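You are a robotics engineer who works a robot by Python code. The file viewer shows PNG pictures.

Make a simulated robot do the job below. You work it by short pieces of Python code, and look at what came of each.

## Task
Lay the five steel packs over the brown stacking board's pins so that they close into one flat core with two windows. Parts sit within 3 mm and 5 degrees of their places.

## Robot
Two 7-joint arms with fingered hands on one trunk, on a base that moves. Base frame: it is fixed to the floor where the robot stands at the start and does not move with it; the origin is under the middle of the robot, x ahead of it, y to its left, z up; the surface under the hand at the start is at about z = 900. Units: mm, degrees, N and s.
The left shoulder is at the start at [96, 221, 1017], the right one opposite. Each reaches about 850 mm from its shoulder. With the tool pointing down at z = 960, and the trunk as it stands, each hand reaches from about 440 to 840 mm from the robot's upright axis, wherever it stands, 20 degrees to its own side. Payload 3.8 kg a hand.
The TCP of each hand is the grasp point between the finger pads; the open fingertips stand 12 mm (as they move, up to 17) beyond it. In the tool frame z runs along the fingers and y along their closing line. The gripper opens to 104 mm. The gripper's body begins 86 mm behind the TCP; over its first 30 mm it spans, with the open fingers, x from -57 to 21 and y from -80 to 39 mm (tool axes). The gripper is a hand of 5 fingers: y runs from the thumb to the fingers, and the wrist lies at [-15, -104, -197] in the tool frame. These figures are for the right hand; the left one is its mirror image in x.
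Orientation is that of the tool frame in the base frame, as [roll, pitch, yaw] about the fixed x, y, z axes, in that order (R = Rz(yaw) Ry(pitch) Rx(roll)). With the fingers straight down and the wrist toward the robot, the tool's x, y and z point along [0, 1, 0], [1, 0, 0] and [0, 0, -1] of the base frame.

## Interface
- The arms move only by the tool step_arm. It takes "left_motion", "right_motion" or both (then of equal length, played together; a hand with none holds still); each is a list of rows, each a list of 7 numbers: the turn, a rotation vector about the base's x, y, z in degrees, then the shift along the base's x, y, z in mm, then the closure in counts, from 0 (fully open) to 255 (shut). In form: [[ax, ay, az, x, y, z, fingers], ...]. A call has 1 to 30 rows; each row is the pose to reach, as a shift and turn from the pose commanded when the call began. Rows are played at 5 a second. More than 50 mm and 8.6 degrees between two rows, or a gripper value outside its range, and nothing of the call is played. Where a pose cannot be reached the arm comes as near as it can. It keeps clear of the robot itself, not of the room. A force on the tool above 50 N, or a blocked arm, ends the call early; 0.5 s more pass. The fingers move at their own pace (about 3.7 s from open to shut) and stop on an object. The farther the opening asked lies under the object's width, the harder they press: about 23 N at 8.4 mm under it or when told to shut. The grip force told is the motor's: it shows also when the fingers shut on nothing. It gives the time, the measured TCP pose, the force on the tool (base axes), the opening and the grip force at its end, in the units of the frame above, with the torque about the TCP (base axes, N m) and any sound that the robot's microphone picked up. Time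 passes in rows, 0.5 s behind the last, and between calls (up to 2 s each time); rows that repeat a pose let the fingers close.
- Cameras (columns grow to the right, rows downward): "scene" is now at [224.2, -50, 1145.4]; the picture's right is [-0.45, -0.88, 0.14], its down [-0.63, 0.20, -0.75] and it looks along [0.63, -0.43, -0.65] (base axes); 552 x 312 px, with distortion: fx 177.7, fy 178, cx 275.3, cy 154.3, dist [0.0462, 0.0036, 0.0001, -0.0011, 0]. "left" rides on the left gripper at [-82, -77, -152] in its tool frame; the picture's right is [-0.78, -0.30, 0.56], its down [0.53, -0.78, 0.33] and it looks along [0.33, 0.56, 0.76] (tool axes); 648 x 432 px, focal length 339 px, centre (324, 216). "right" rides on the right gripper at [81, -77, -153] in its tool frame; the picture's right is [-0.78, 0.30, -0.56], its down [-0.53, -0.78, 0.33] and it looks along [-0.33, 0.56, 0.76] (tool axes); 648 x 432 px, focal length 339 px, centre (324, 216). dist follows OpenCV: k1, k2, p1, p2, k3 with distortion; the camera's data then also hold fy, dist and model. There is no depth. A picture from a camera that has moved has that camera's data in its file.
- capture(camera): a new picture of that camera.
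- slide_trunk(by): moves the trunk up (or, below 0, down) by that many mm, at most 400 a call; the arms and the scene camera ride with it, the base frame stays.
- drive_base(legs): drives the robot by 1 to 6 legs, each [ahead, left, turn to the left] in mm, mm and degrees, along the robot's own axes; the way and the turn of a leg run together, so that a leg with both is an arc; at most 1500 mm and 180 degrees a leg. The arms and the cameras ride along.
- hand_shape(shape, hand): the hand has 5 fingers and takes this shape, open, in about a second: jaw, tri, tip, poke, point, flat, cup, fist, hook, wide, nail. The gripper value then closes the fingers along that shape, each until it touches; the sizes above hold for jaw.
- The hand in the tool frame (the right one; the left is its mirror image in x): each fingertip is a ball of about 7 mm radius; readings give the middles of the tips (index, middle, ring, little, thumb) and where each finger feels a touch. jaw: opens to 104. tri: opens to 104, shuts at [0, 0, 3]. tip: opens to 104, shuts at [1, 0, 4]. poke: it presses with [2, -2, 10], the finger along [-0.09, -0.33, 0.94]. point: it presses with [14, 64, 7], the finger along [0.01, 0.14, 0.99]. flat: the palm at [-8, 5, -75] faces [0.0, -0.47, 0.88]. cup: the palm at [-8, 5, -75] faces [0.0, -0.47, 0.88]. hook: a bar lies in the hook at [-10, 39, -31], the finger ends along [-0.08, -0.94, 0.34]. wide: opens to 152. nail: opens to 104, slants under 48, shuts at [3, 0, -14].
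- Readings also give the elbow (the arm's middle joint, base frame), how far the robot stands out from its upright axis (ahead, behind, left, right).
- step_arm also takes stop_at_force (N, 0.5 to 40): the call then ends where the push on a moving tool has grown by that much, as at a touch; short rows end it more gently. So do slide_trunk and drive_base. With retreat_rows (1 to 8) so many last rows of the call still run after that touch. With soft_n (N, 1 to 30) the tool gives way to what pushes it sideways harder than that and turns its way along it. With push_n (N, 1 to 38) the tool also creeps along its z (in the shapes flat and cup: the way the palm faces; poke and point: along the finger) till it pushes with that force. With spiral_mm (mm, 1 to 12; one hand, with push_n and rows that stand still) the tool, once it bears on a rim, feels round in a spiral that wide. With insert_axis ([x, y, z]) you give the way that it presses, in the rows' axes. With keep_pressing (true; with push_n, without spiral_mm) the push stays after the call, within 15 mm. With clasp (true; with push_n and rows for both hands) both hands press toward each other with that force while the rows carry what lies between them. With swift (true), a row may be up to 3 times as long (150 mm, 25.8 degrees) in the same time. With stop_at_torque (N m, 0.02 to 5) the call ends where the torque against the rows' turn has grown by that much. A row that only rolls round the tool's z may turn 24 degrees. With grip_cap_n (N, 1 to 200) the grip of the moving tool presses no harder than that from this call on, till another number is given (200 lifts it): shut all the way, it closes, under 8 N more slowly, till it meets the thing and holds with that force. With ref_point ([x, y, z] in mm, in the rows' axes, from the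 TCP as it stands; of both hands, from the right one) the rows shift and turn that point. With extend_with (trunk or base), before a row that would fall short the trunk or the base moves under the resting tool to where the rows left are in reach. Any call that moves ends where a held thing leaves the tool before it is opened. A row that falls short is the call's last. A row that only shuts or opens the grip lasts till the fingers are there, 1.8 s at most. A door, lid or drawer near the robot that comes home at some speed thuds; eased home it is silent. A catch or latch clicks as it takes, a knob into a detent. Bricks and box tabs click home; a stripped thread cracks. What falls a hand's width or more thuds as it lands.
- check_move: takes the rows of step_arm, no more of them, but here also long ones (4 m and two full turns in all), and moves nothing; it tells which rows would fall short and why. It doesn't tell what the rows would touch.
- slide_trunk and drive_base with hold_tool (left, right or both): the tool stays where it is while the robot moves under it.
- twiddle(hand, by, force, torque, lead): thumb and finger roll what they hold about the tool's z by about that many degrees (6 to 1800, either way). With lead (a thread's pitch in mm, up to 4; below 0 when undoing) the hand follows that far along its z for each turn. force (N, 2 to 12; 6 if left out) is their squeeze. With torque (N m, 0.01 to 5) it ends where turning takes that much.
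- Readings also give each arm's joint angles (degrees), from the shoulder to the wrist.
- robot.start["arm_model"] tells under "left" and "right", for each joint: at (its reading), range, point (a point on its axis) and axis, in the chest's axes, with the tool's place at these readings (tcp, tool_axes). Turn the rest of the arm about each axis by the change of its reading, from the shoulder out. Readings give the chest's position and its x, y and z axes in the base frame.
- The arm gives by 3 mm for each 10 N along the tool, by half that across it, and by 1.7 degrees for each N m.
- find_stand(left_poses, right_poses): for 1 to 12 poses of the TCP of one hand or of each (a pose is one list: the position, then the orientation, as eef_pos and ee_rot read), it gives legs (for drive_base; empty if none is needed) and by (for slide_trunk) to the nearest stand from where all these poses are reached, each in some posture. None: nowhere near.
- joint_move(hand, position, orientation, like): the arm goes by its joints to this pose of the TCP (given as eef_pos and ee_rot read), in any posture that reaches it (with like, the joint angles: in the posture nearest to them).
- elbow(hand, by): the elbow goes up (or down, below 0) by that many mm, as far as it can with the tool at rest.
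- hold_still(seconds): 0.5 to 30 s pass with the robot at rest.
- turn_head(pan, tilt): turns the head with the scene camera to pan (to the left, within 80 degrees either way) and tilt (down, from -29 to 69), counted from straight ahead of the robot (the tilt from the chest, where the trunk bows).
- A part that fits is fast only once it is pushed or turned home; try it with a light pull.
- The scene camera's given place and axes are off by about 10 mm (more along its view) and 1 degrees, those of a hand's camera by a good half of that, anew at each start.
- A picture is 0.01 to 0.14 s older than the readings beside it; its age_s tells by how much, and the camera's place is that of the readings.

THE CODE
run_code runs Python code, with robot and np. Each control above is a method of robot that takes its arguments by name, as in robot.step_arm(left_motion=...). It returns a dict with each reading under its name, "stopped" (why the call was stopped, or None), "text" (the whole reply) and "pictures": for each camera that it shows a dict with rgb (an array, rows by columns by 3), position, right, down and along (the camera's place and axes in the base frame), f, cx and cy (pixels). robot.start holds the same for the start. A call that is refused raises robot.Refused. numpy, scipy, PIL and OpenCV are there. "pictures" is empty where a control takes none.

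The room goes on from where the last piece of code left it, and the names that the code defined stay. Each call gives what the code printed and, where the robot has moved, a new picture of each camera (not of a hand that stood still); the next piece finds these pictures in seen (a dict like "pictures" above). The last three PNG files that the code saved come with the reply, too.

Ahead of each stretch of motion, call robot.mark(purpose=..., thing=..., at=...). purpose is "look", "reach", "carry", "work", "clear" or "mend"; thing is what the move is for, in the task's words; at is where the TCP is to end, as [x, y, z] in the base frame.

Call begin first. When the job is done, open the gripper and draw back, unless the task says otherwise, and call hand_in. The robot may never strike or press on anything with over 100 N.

Request:
begin()

```text
The code runs in /workdir/runs/start0.
clock: 0.0
left_eef_pos: [595.0, 44.5, 1209.1]
left_ee_rot: [180.0, 0.1, 89.9]
left_contact_force: [-0.3, 1.2, 0.1]
left_ft_torque: [0.0, -0.01, -0.02]
left_gripper_width: 103.8
left_grip_force: 0.0
left_shape: jaw
left_fingertips: [[-5.8, 57.8, 3.2], [11.0, 58.4, 3.7], [27.9, 59.8, -0.1], [42.8, 57.1, -19.5], [0.2, -58.7, 2.1]]
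left_joint angles: [131.2, 3.8, -44.3, 54.6, 49.7, -115.2, 35.9]
left_elbow: [355.2, 219.6, 1156.3]
right_eef_pos: [362.9, -398.9, 1192.4]
right_ee_rot: [-179.9, 0.0, 90.0]
right_contact_force: [-0.1, -0.1, -0.2]
right_ft_torque: [0.01, 0.01, 0.01]
right_gripper_width: 103.6
right_grip_force: 0.1
right_shape: jaw
right_fingertips: [[6.8, 58.7, 2.5], [-10.6, 59.4, 3.8], [-26.8, 58.6, -0.3], [-43.3, 57.2, -18.7], [0.2, -59.3, 1.3]]
right_joint angles: [42.5, 109.7, 32.1, 98.6, 112.6, -105.0, 19.2]
right_elbow: [73.0, -488.7, 1130.3]
trunk travel left (down, up): [-113.0, 343.0]
robot x, y, heading: [-2.3, -2.1, -0.2]
stands out: [671.0, 327.0, 301.0, 561.0]
chest position: [57.8, -0.4, 1029.0]
chest axes: [[0.9531, 0.0, -0.3026], [0.0, 1.0, 0.0001], [0.3026, -0.0001, 0.9531]]
head pan, tilt: [-28.2, 25.0]
at 0 s; pictures: scene, right, left
```

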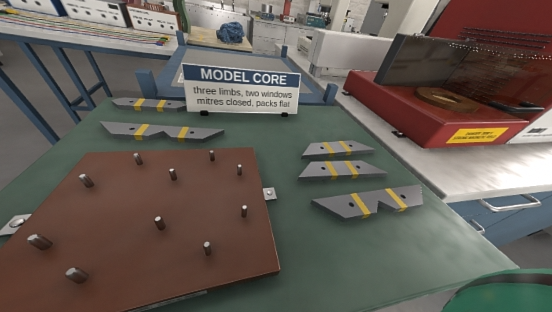

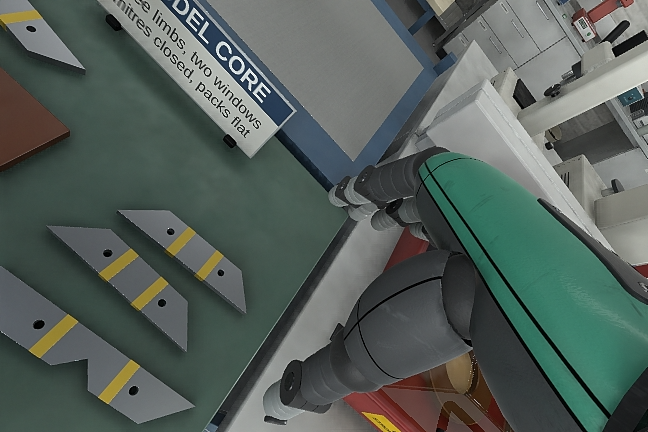

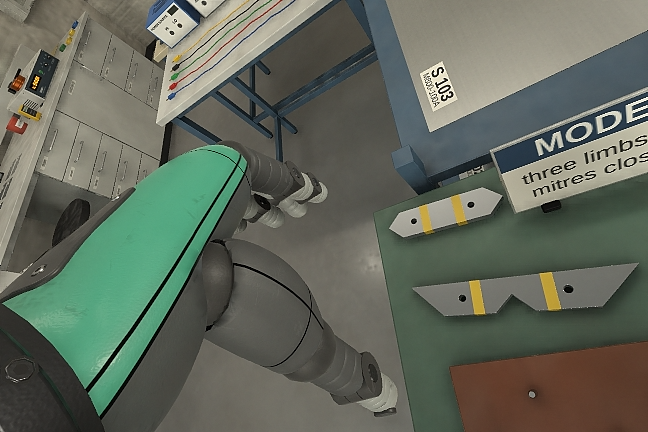

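```python
from PIL import Image
import cv2
S=robot.start
print(S.keys())
for k,p in S['pictures'].items():
    print(k,{a:(b if a!='rgb' else b.shape) for a,b in p.items()})
    Image.fromarray(p['rgb']).resize((p['rgb'].shape[1]*3,p['rgb'].shape[0]*3),Image.BICUBIC).save(f'{k}0.png')
print(S['arm_model'])
```

```text
dict_keys(['stopped', 'text', 'clock', 'left_eef_pos', 'left_ee_rot', 'left_contact_force', 'left_ft_torque', 'left_gripper_width', 'left_grip_force', 'left_shape', 'left_fingertips', 'left_joint angles', 'left_elbow', 'right_eef_pos', 'right_ee_rot', 'right_contact_force', 'right_ft_torque', 'right_gripper_width', 'right_grip_force', 'right_shape', 'right_fingertips', 'right_joint angles', 'right_elbow', 'trunk travel left (down, up)', 'robot x, y, heading', 'stands out', 'chest position', 'chest axes', 'head pan, tilt', 'pictures', 'arm_model'])
scene {'position': array([ 224.2,  -50. , 1145.4]), 'right': array([-0.4498, -0.8817,  0.1427]), 'down': array([-0.6297,  0.1997, -0.7507]), 'along': array([ 0.6334, -0.4275, -0.645 ]), 'f': 177.7, 'cx': 275.3, 'cy': 154.3, 'fy': 178.0, 'dist': array([ 0.0462,  0.0036,  0.0001, -0.0011,  0.    ]), 'model': 'radial', 'age_s': 0.03, 'rgb': (312, 552, 3)}
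right {'position': array([ 287.2, -317.8, 1344.6]), 'right': array([ 0.2963, -0.7754,  0.5578]), 'down': array([-0.7778, -0.5348, -0.3303]), 'along': array([ 0.5544, -0.3359, -0.7615]), 'f': 339.2, 'cx': 324.0, 'cy': 216.0, 'age_s': 0.038, 'rgb': (432, 648, 3)}
left {'position': array([ 519.5,  -38.2, 1362.7]), 'right': array([-0.2964, -0.7762, -0.5565]), 'down': array([-0.7775,  0.5344, -0.3313]), 'along': array([ 0.5546,  0.3345, -0.7619]), 'f': 339.2, 'cx': 324.0, 'cy': 216.0, 'age_s': 0.035, 'rgb': (432, 648, 3)}
{'left': {'at': [131.17, 3.77, -44.3, 54.64, 49.7, -115.17, 35.87], 'range': [[-66.0, 170.0], [-23.0, 147.0], [-147.0, 147.0], [2.0, 144.0], [-164.0, 164.0], [-115.0, 115.0], [-172.0, 172.0]], 'point': [[39.6, 152.2, 0.2], [39.6, 221.2, 0.2], [105.4, 227.0, 57.7], [246.0, 219.8, 208.9], [279.8, 177.7, 303.6], [297.3, 59.4, 491.9], [342.1, 59.4, 460.0]], 'axis': [[0.0, -1.0, 0.0001], [-0.6585, 0.0001, 0.7526], [-0.751, -0.0658, -0.6571], [0.4953, -0.7142, -0.4946], [-0.0784, 0.5303, -0.8442], [-0.3394, -0.8104, -0.4775], [-0.8151, 0.0, 0.5794]], 'slides': [False, False, False, False, False, False, False], 'tcp': [456.5, 44.4, 335.4], 'tool_axes': [[-0.0001, 1.0, -0.0001], [0.9532, 0.0001, 0.3022], [0.3022, -0.0001, -0.9532]]}, 'right': {'at': [42.49, 109.65, 32.07, 98.64, 112.62, -105.01, 19.21], 'range': [[-66.0, 170.0], [-23.0, 147.0], [-147.0, 147.0], [2.0, 144.0], [-164.0, 164.0], [-115.0, 115.0], [-172.0, 172.0]], 'point': [[39.6, -152.0, 0.2], [39.6, -221.0, 0.2], [19.7, -303.5, 21.9], [-18.3, -490.7, 100.5], [9.7, -484.1, 205.7], [80.6, -413.1, 404.9], [125.4, -413.1, 373.0]], 'axis': [[0.0, -1.0, 0.0001], [-0.7372, 0.0, -0.6757], [-0.2273, -0.9417, 0.248], [-0.9306, 0.2851, 0.2295], [0.3177, 0.3182, 0.8932], [0.1902, -0.9443, 0.2687], [0.8149, -0.0007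, -0.5796]], 'slides': [False, False, False, False, False, False, False], 'tcp': [239.7, -398.3, 248.4], 'tool_axes': [[0.0005, 1.0, -0.0005], [0.9533, -0.0004, 0.302], [0.302, -0.0007, -0.9533]]}}
at 0 s; pictures: scene0.png, right0.png, left0.png
```

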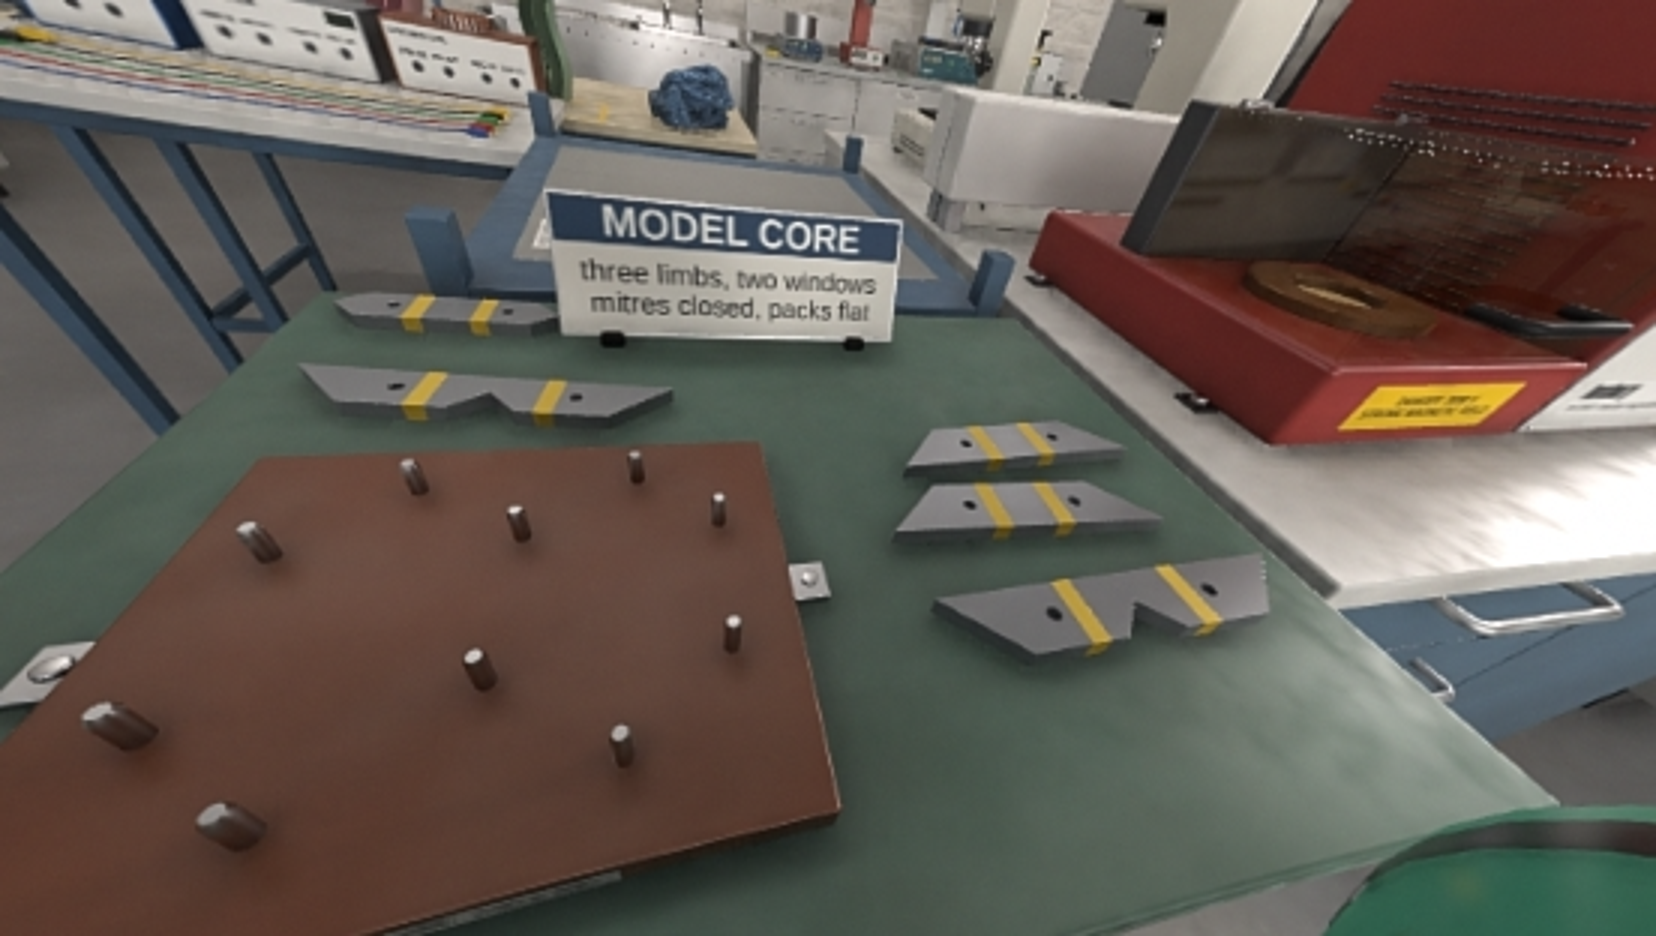

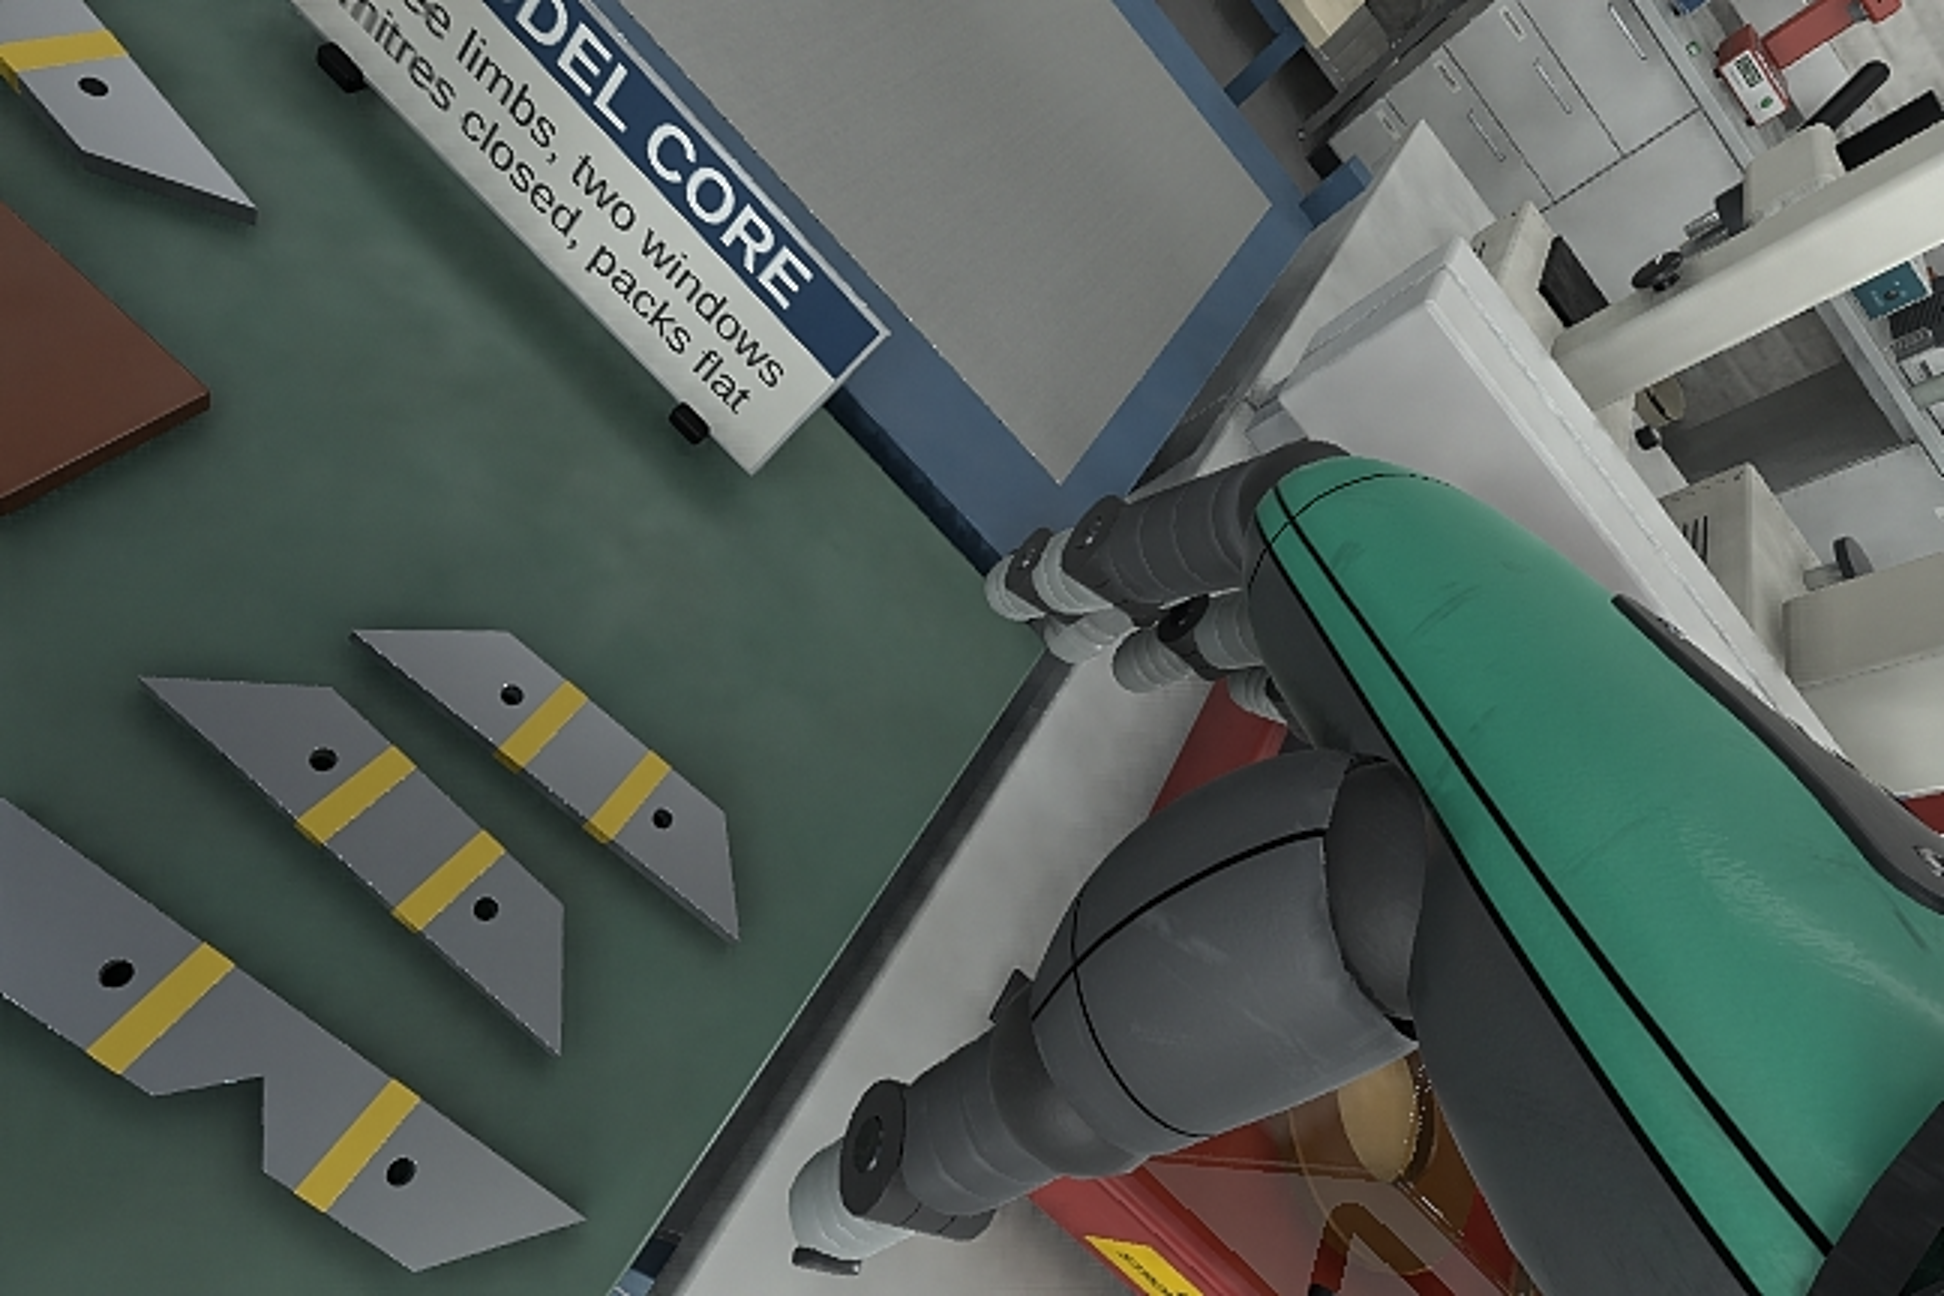

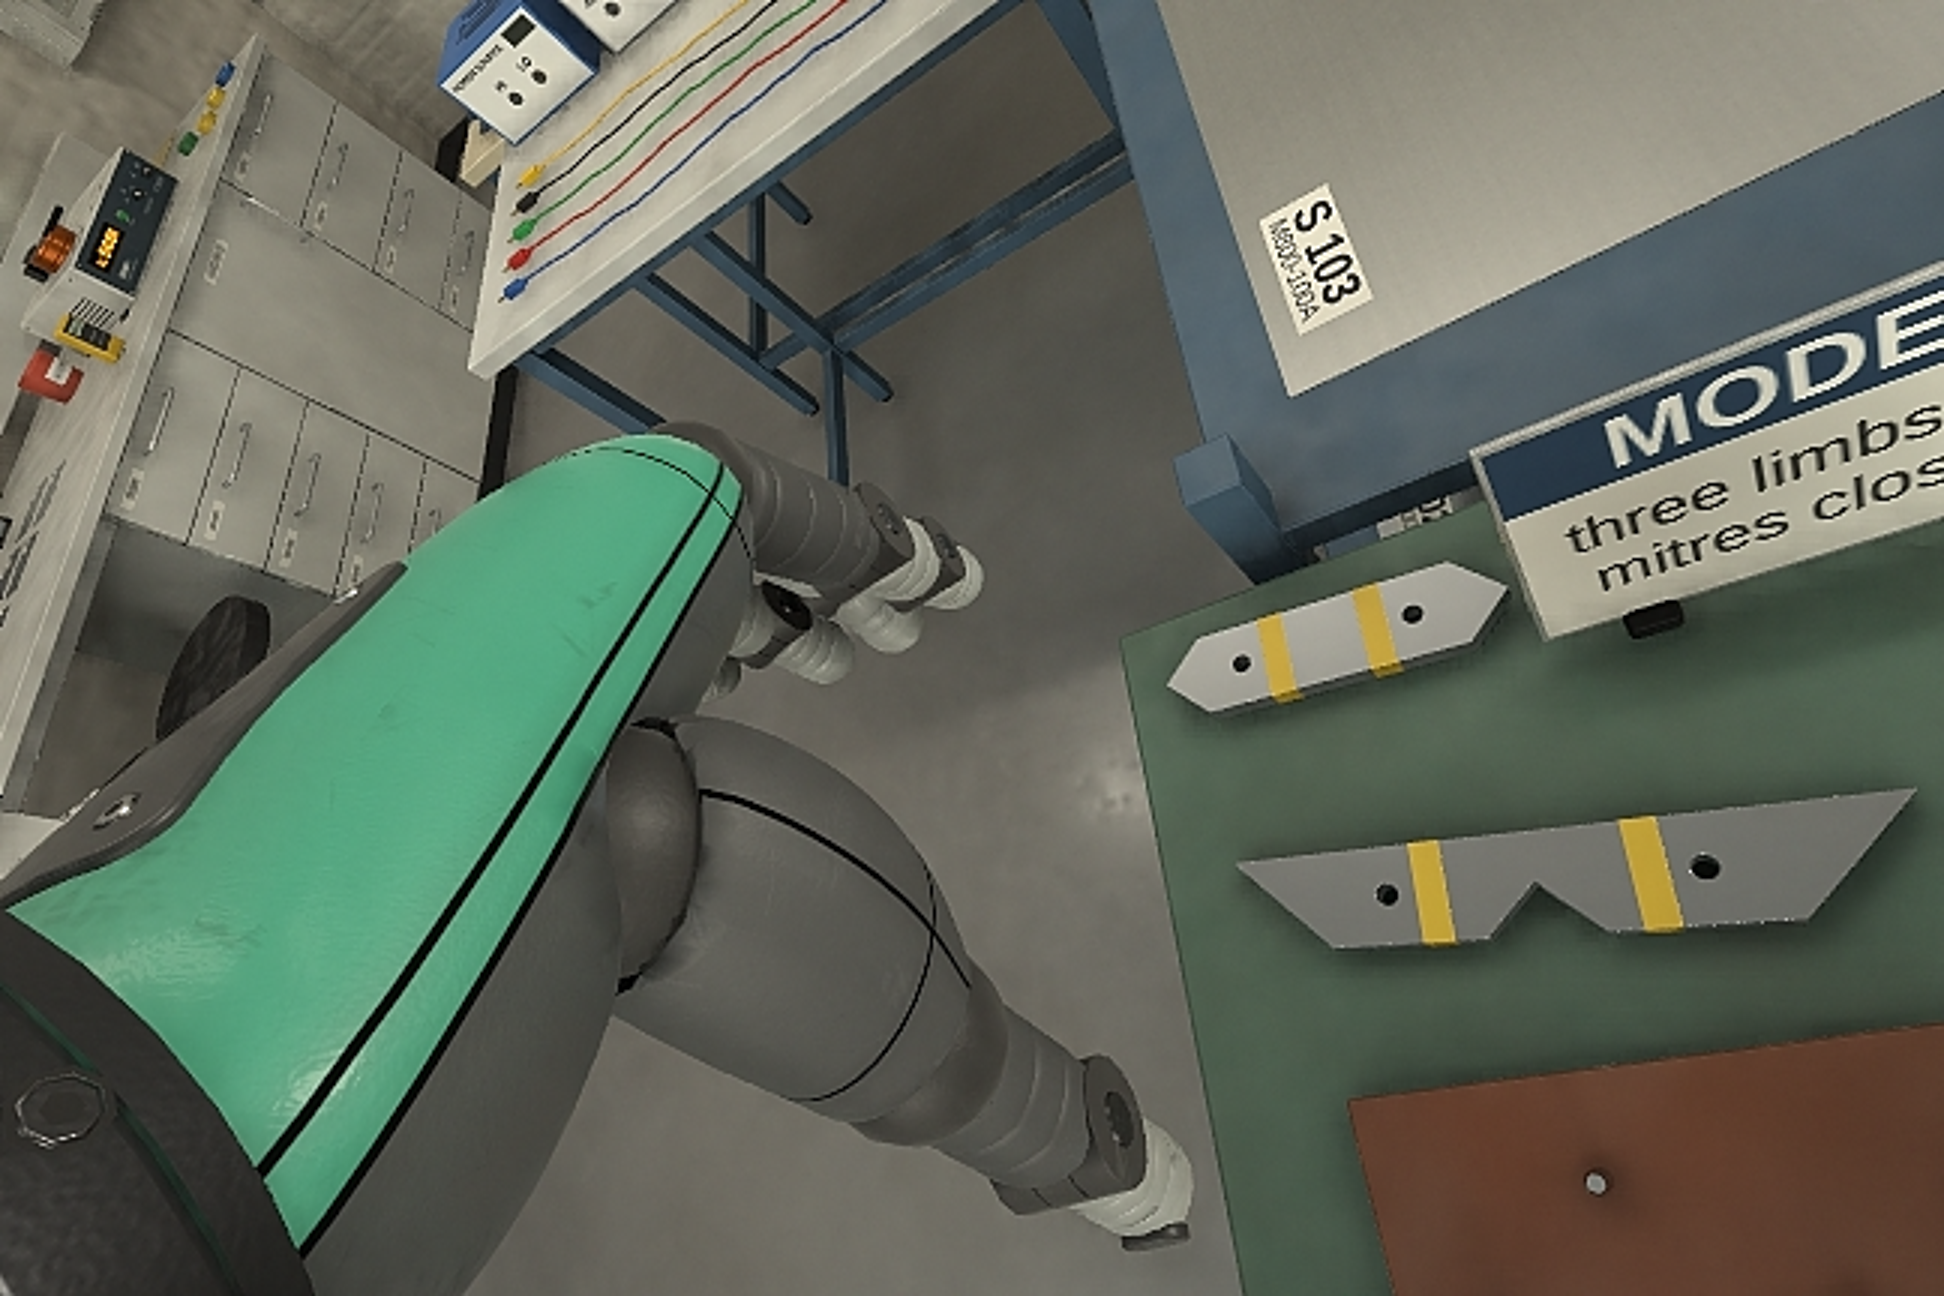

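```python
from scipy.spatial.transform import Rotation as Rot
def camR(p): return np.array([p['right'],p['down'],p['along']]).T
def proj(p,X):
    X=np.asarray(X,float); Xc=(X-p['position'])@camR(p)
    x=Xc[...,0]/Xc[...,2]; y=Xc[...,1]/Xc[...,2]
    if 'dist' in p:
        k1,k2,p1,p2,k3=p['dist']; r2=x*x+y*y; c=1+k1*r2+k2*r2*r2+k3*r2**3
        x,y=x*c+2*p1*x*y+p2*(r2+2*x*x), y*c+p1*(r2+2*y*y)+2*p2*x*y
    return np.stack([p['f']*x+p['cx'],p.get('fy',p['f'])*y+p['cy']],-1)
def ray(p,uv):
    uv=np.asarray(uv,float).reshape(-1,2)
    K=np.array([[p['f'],0,p['cx']],[0,p.get('fy',p['f']),p['cy']],[0,0,1]])
    n=cv2.undistortPointsIter(uv.reshape(-1,1,2),K,np.array(p.get('dist',np.zeros(5)),float),None,None,(3,50,1e-9)).reshape(-1,2)
    d=np.c_[n,np.ones(len(n))]@camR(p).T
    return d/np.linalg.norm(d,axis=1,keepdims=True)
def onz(p,uv,z):
    d=ray(p,uv); t=(z-p['position'][2])/d[:,2]
    return p['position']+d*t[:,None]
def ortho(p,z,x0,x1,y0,y1,s=2,grid=50):
    xs=np.arange(x1,x0,-1/s); ys=np.arange(y1,y0,-1/s)
    X,Y=np.meshgrid(xs,ys,indexing='ij')
    P=np.stack([X,Y,np.full_like(X,z)],-1)
    uv=proj(p,P).astype(np.float32)
    im=cv2.remap(p['rgb'],uv[...,0],uv[...,1],cv2.INTER_CUBIC)
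    im[((P-p['position'])@p['along'])<=0]=0
    im=np.ascontiguousarray(im)
    if grid:
        for x in range(int(np.ceil(x0/grid)*grid),int(x1),grid):
            r=int((x1-x)*s); cv2.line(im,(0,r),(12,r),(255,255,0),1); cv2.putText(im,str(x),(14,r+4),0,0.4,(255,255,0),1)
        for y in range(int(np.ceil(y0/grid)*grid),int(y1),grid):
            c=int((y1-y)*s); cv2.line(im,(c,0),(c,12),(255,255,0),1); cv2.putText(im,str(y),(c-12,24),0,0.4,(255,255,0),1)
            for x in range(int(np.ceil(x0/grid)*grid),int(x1),grid):
                cv2.circle(im,(c,int((x1-x)*s)),1,(255,255,0),-1)
    return im
P0=S['pictures']
for k in P0:
    Image.fromarray(ortho(P0[k],910,150,850,-600,250,1.6)).save(f'o_{k}.png')
```

```text
at 0 s; pictures: o_scene.png, o_right.png, o_left.png
```

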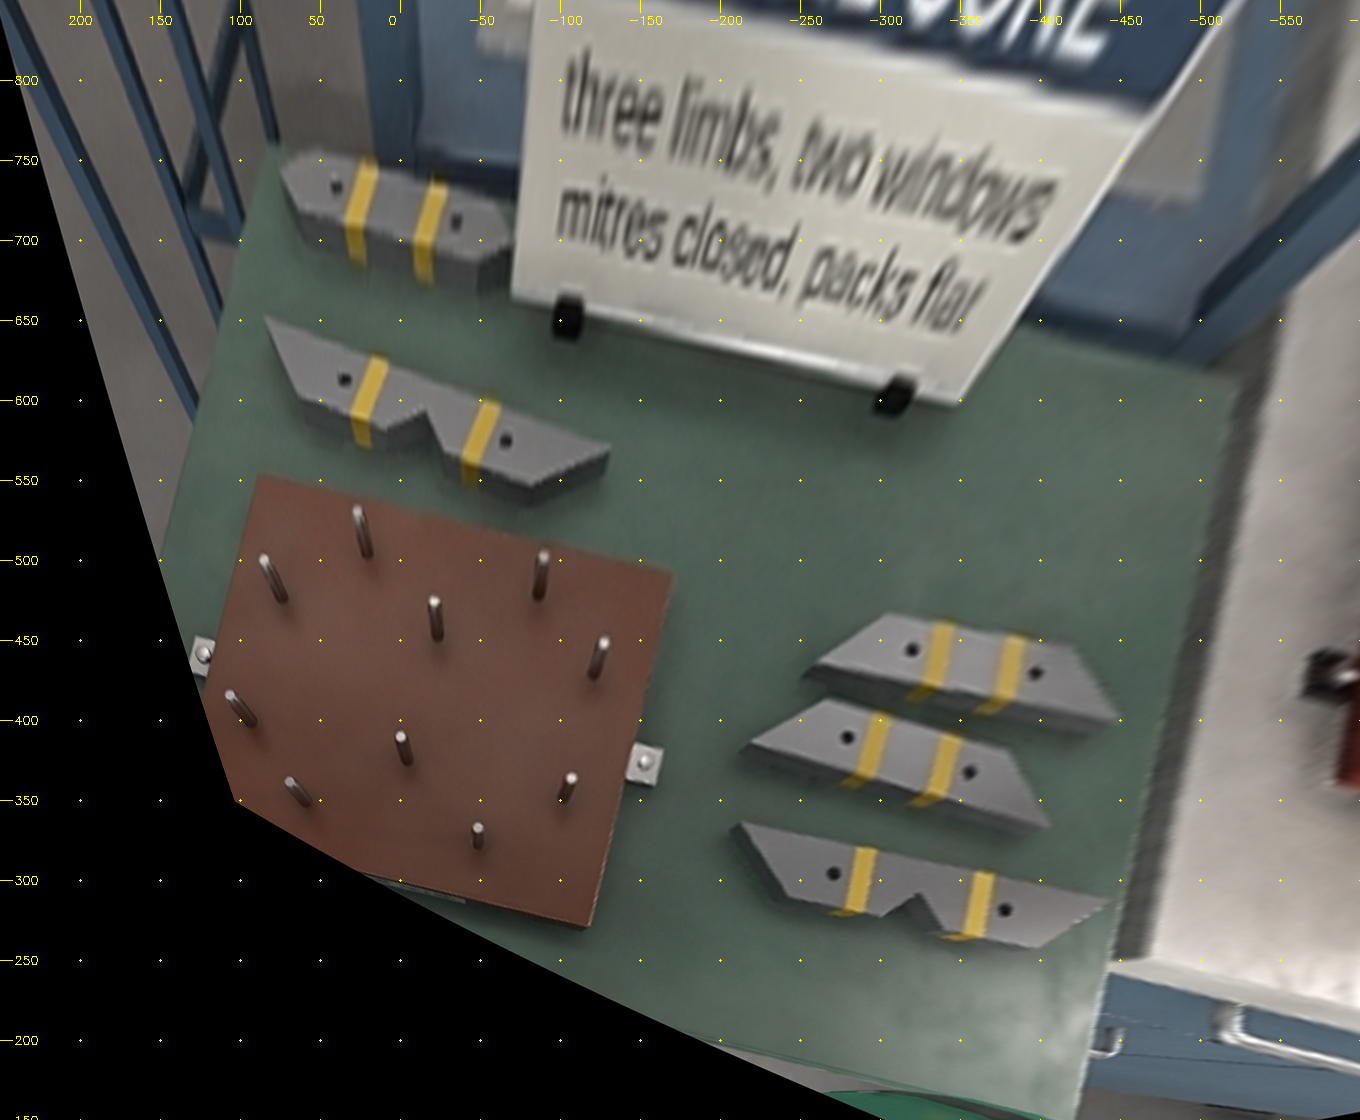

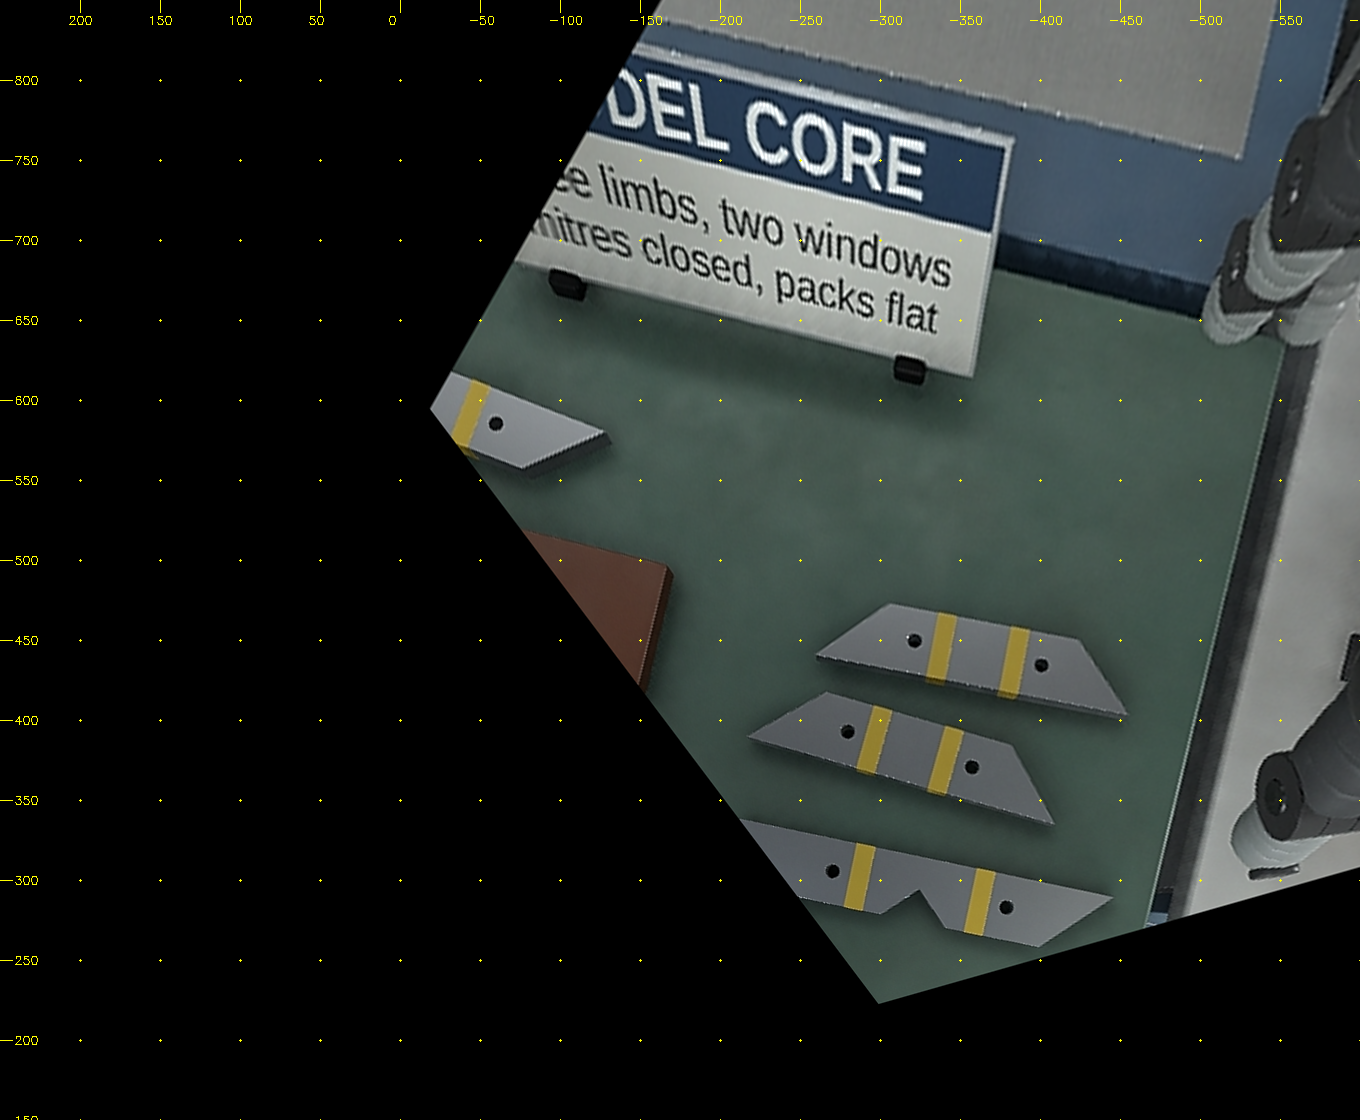

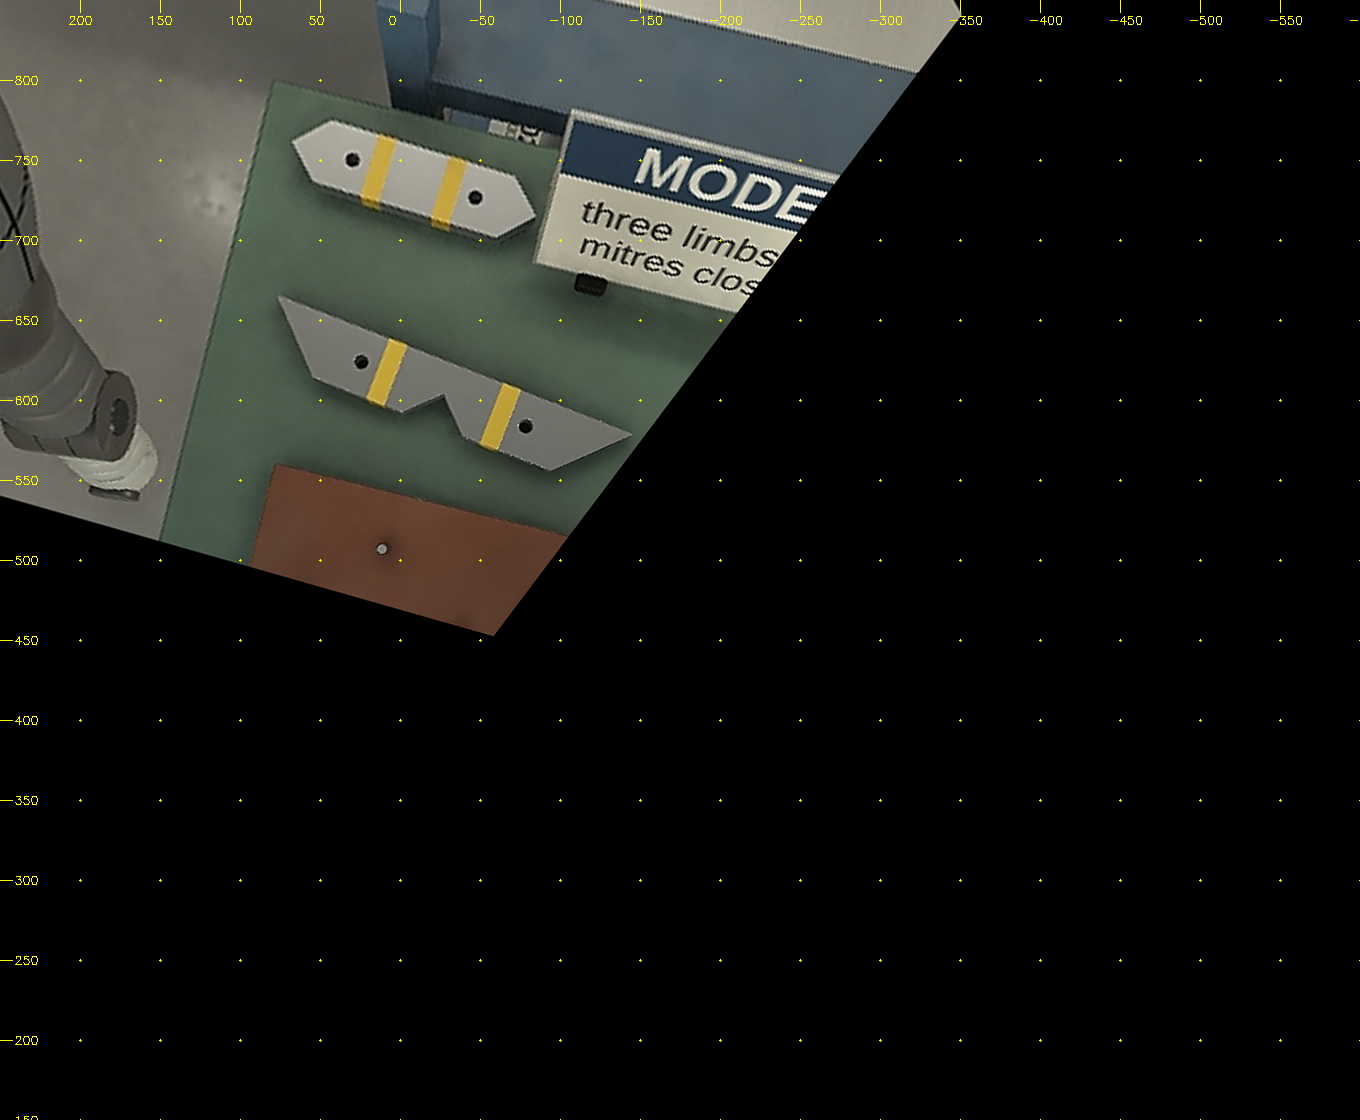

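```python
def pose(x,y,z,psi): return [x,y,z,180,0,((90+psi+180)%360)-180]
cands={
 'B pick':pose(300,-324,912,-12),'B place':pose(330,5,924,166.5),
 'B pick180':pose(295,-324,912,168),'B place0':pose(330,5,924,-13.5),
 'A pick':pose(610,-20,912,-20),'A place':pose(495,-33,924,-13.5),
 'C pick':pose(738,-5,912,-17),'C place-':pose(413,-13,924,-103.5),'C place+':pose(413,-13,924,76.5),
 'L1 pick':pose(382,-318,912,-16),'L2 pick':pose(443,-360,912,-11),
 'L1 pick180':pose(382,-318,912,164),'L2 pick180':pose(443,-360,912,169),
 'Rplace+':pose(390,-112,924,76.5),'Lplace-':pose(437,82,924,-103.5),'Lplace+':pose(437,82,924,76.5)}
for k,v in cands.items():
    for h in ('left','right'):
        try:
            r=robot.find_stand(**{h+'_poses':[v]}); print(k,h,r['text'].replace('\n',' | ')[:200])
        except Exception as e: print(k,h,'ERR',e)
```

```text
B pick left legs: [[0.0, -75.0, 0.0]] | by: 0.0
B pick right legs: [[-75.0, 75.0, 0.0]] | by: 0.0
B place left legs: [] | by: 0.0
B place right legs: [] | by: 0.0
B pick180 left legs: [[0.0, -150.0, 0.0], [0.0, 0.0, -15.0]] | by: 0.0
B pick180 right legs: [] | by: 0.0
B place0 left legs: [] | by: 100.0
B place0 right legs: [] | by: 100.0
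A pick left legs: [] | by: 0.0
A pick right legs: [] | by: 0.0
A place left legs: [] | by: 0.0
A place right legs: [] | by: 0.0
C pick left legs: [[0.0, 0.0, -30.0]] | by: 0.0
C pick right legs: [[0.0, 0.0, 30.0]] | by: 0.0
C place- left legs: [] | by: 0.0
C place- right legs: [] | by: 0.0
C place+ left legs: [] | by: 0.0
C place+ right legs: [] | by: 0.0
L1 pick left legs: [[0.0, -75.0, 0.0]] | by: 0.0
L1 pick right legs: [] | by: -100.0
L2 pick left legs: [[0.0, -75.0, 0.0], [0.0, 0.0, -15.0]] | by: 0.0
L2 pick right legs: [] | by: 0.0
L1 pick180 left legs: [[0.0, -150.0, 0.0], [0.0, 0.0, -30.0]] | by: 0.0
L1 pick180 right legs: [] | by: 0.0
L2 pick180 left legs: [[0.0, -75.0, 0.0], [0.0, 0.0, -60.0]] | by: 0.0
L2 pick180 right legs: [] | by: 0.0
Rplace+ left legs: [[0.0, -75.0, 0.0]] | by: 0.0
Rplace+ right legs: [] | by: 0.0
Lplace- left legs: [] | by: 0.0
Lplace- right legs: [[0.0, 75.0, 0.0]] | by: 0.0
Lplace+ left legs: [] | by: 0.0
Lplace+ right legs: [] | by: 0.0
at 0 s; pictures: scene
```

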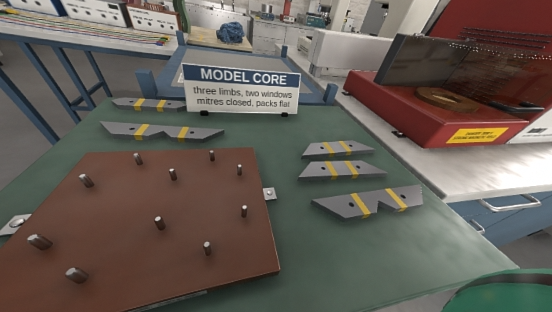

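```python
from scipy.optimize import least_squares
AM=S['arm_model']
def fk(h,q,chest=None,links=False):
    m=AM[h]; R=np.eye(3); t=np.zeros(3); pts=[]
    for i in range(7):
        a=np.array(m['axis'][i]); a=a/np.linalg.norm(a); p=np.array(m['point'][i])
        pts.append(R@p+t)
        th=np.radians(q[i]-m['at'][i]); K=np.array([[0,-a[2],a[1]],[a[2],0,-a[0]],[-a[1],a[0],0]])
        Ri=np.eye(3)+np.sin(th)*K+(1-np.cos(th))*K@K
        t=R@(p-Ri@p)+t; R=R@Ri
    P=R@np.array(m['tcp'])+t; T=R@np.array(m['tool_axes']).T
    cp,cR=chest
    if links: return cR@P+cp,cR@T,np.array(pts)@cR.T+cp
    return cR@P+cp,cR@T
def chest_of(r): return (np.array(r['chest position']),np.array(r['chest axes']).T)
ch0=chest_of(S)
np.set_printoptions(precision=2,suppress=True,linewidth=170)
for h in ('left','right'):
    print(fk(h,S[h+'_joint angles'],ch0,True))
def Rpsi(psi): return Rot.from_euler('xyz',[180,0,90+psi],degrees=True).as_matrix()
for names in (['B pick','B place'],['B pick','B place','L1 pick','L2 pick180','Rplace+','Lplace+','A pick','A place'],['B pick','B place','L1 pick','L2 pick180','Rplace+','Lplace+','A pick','A place','C pick','C place+'],['B pick180','B place0','L2 pick','L1 pick180','Rplace+','Lplace+','A pick','A place']):
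    print(names,robot.find_stand(right_poses=[cands[n] for n in names])['text'])
print(robot.find_stand(right_poses=[cands[n] for n in ['B pick','B place','L2 pick','L1 pick180','Rplace+','Lplace+']],left_poses=[cands[n] for n in ['A pick','A place','C pick','C place-']])['text'])
```

```text
(array([ 594.4 ,   44.41, 1210.71]), array([[-0.,  1., -0.],
       [ 1.,  0., -0.],
       [-0., -0., -1.]]), array([[  95.6 ,  151.8 , 1017.22],
       [  95.6 ,  220.8 , 1017.23],
       [ 175.7 ,  226.64, 1052.16],
       [ 355.4 ,  219.53, 1153.82],
       [ 416.31,  177.51, 1233.87],
       [ 490.07,   59.34, 1408.08],
       [ 523.1 ,   59.37, 1364.11]]))
(array([ 361.34, -398.83, 1193.64]), array([[ 0.,  1.,  0.],
       [ 1., -0., -0.],
       [-0.,  0., -1.]]), array([[  95.6 , -152.4 , 1017.19],
       [  95.6 , -221.4 , 1017.19],
       [  83.17, -303.88, 1043.94],
       [  70.64, -491.01, 1130.49],
       [ 129.08, -484.42, 1222.33],
       [ 256.83, -413.46, 1390.83],
       [ 289.92, -413.51, 1346.91]]))
['B pick', 'B place'] legs: [[-75.0, 75.0, 0.0]]
by: 0.0
['B pick', 'B place', 'L1 pick', 'L2 pick180', 'Rplace+', 'Lplace+', 'A pick', 'A place'] legs: [[-75.0, 0.0, 0.0], [0.0, 0.0, 15.0]]
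by: -100.0
['B pick', 'B place', 'L1 pick', 'L2 pick180', 'Rplace+', 'Lplace+', 'A pick', 'A place', 'C pick', 'C place+'] legs: [[0.0, 150.0, 0.0], [0.0, 0.0, 15.0]]
by: 0.0
['B pick180', 'B place0', 'L2 pick', 'L1 pick180', 'Rplace+', 'Lplace+', 'A pick', 'A place'] legs: []
by: 100.0
legs: [[0.0, 75.0, 0.0], [0.0, 0.0, -30.0]]
by: 0.0
at 0 s; pictures: scene
```

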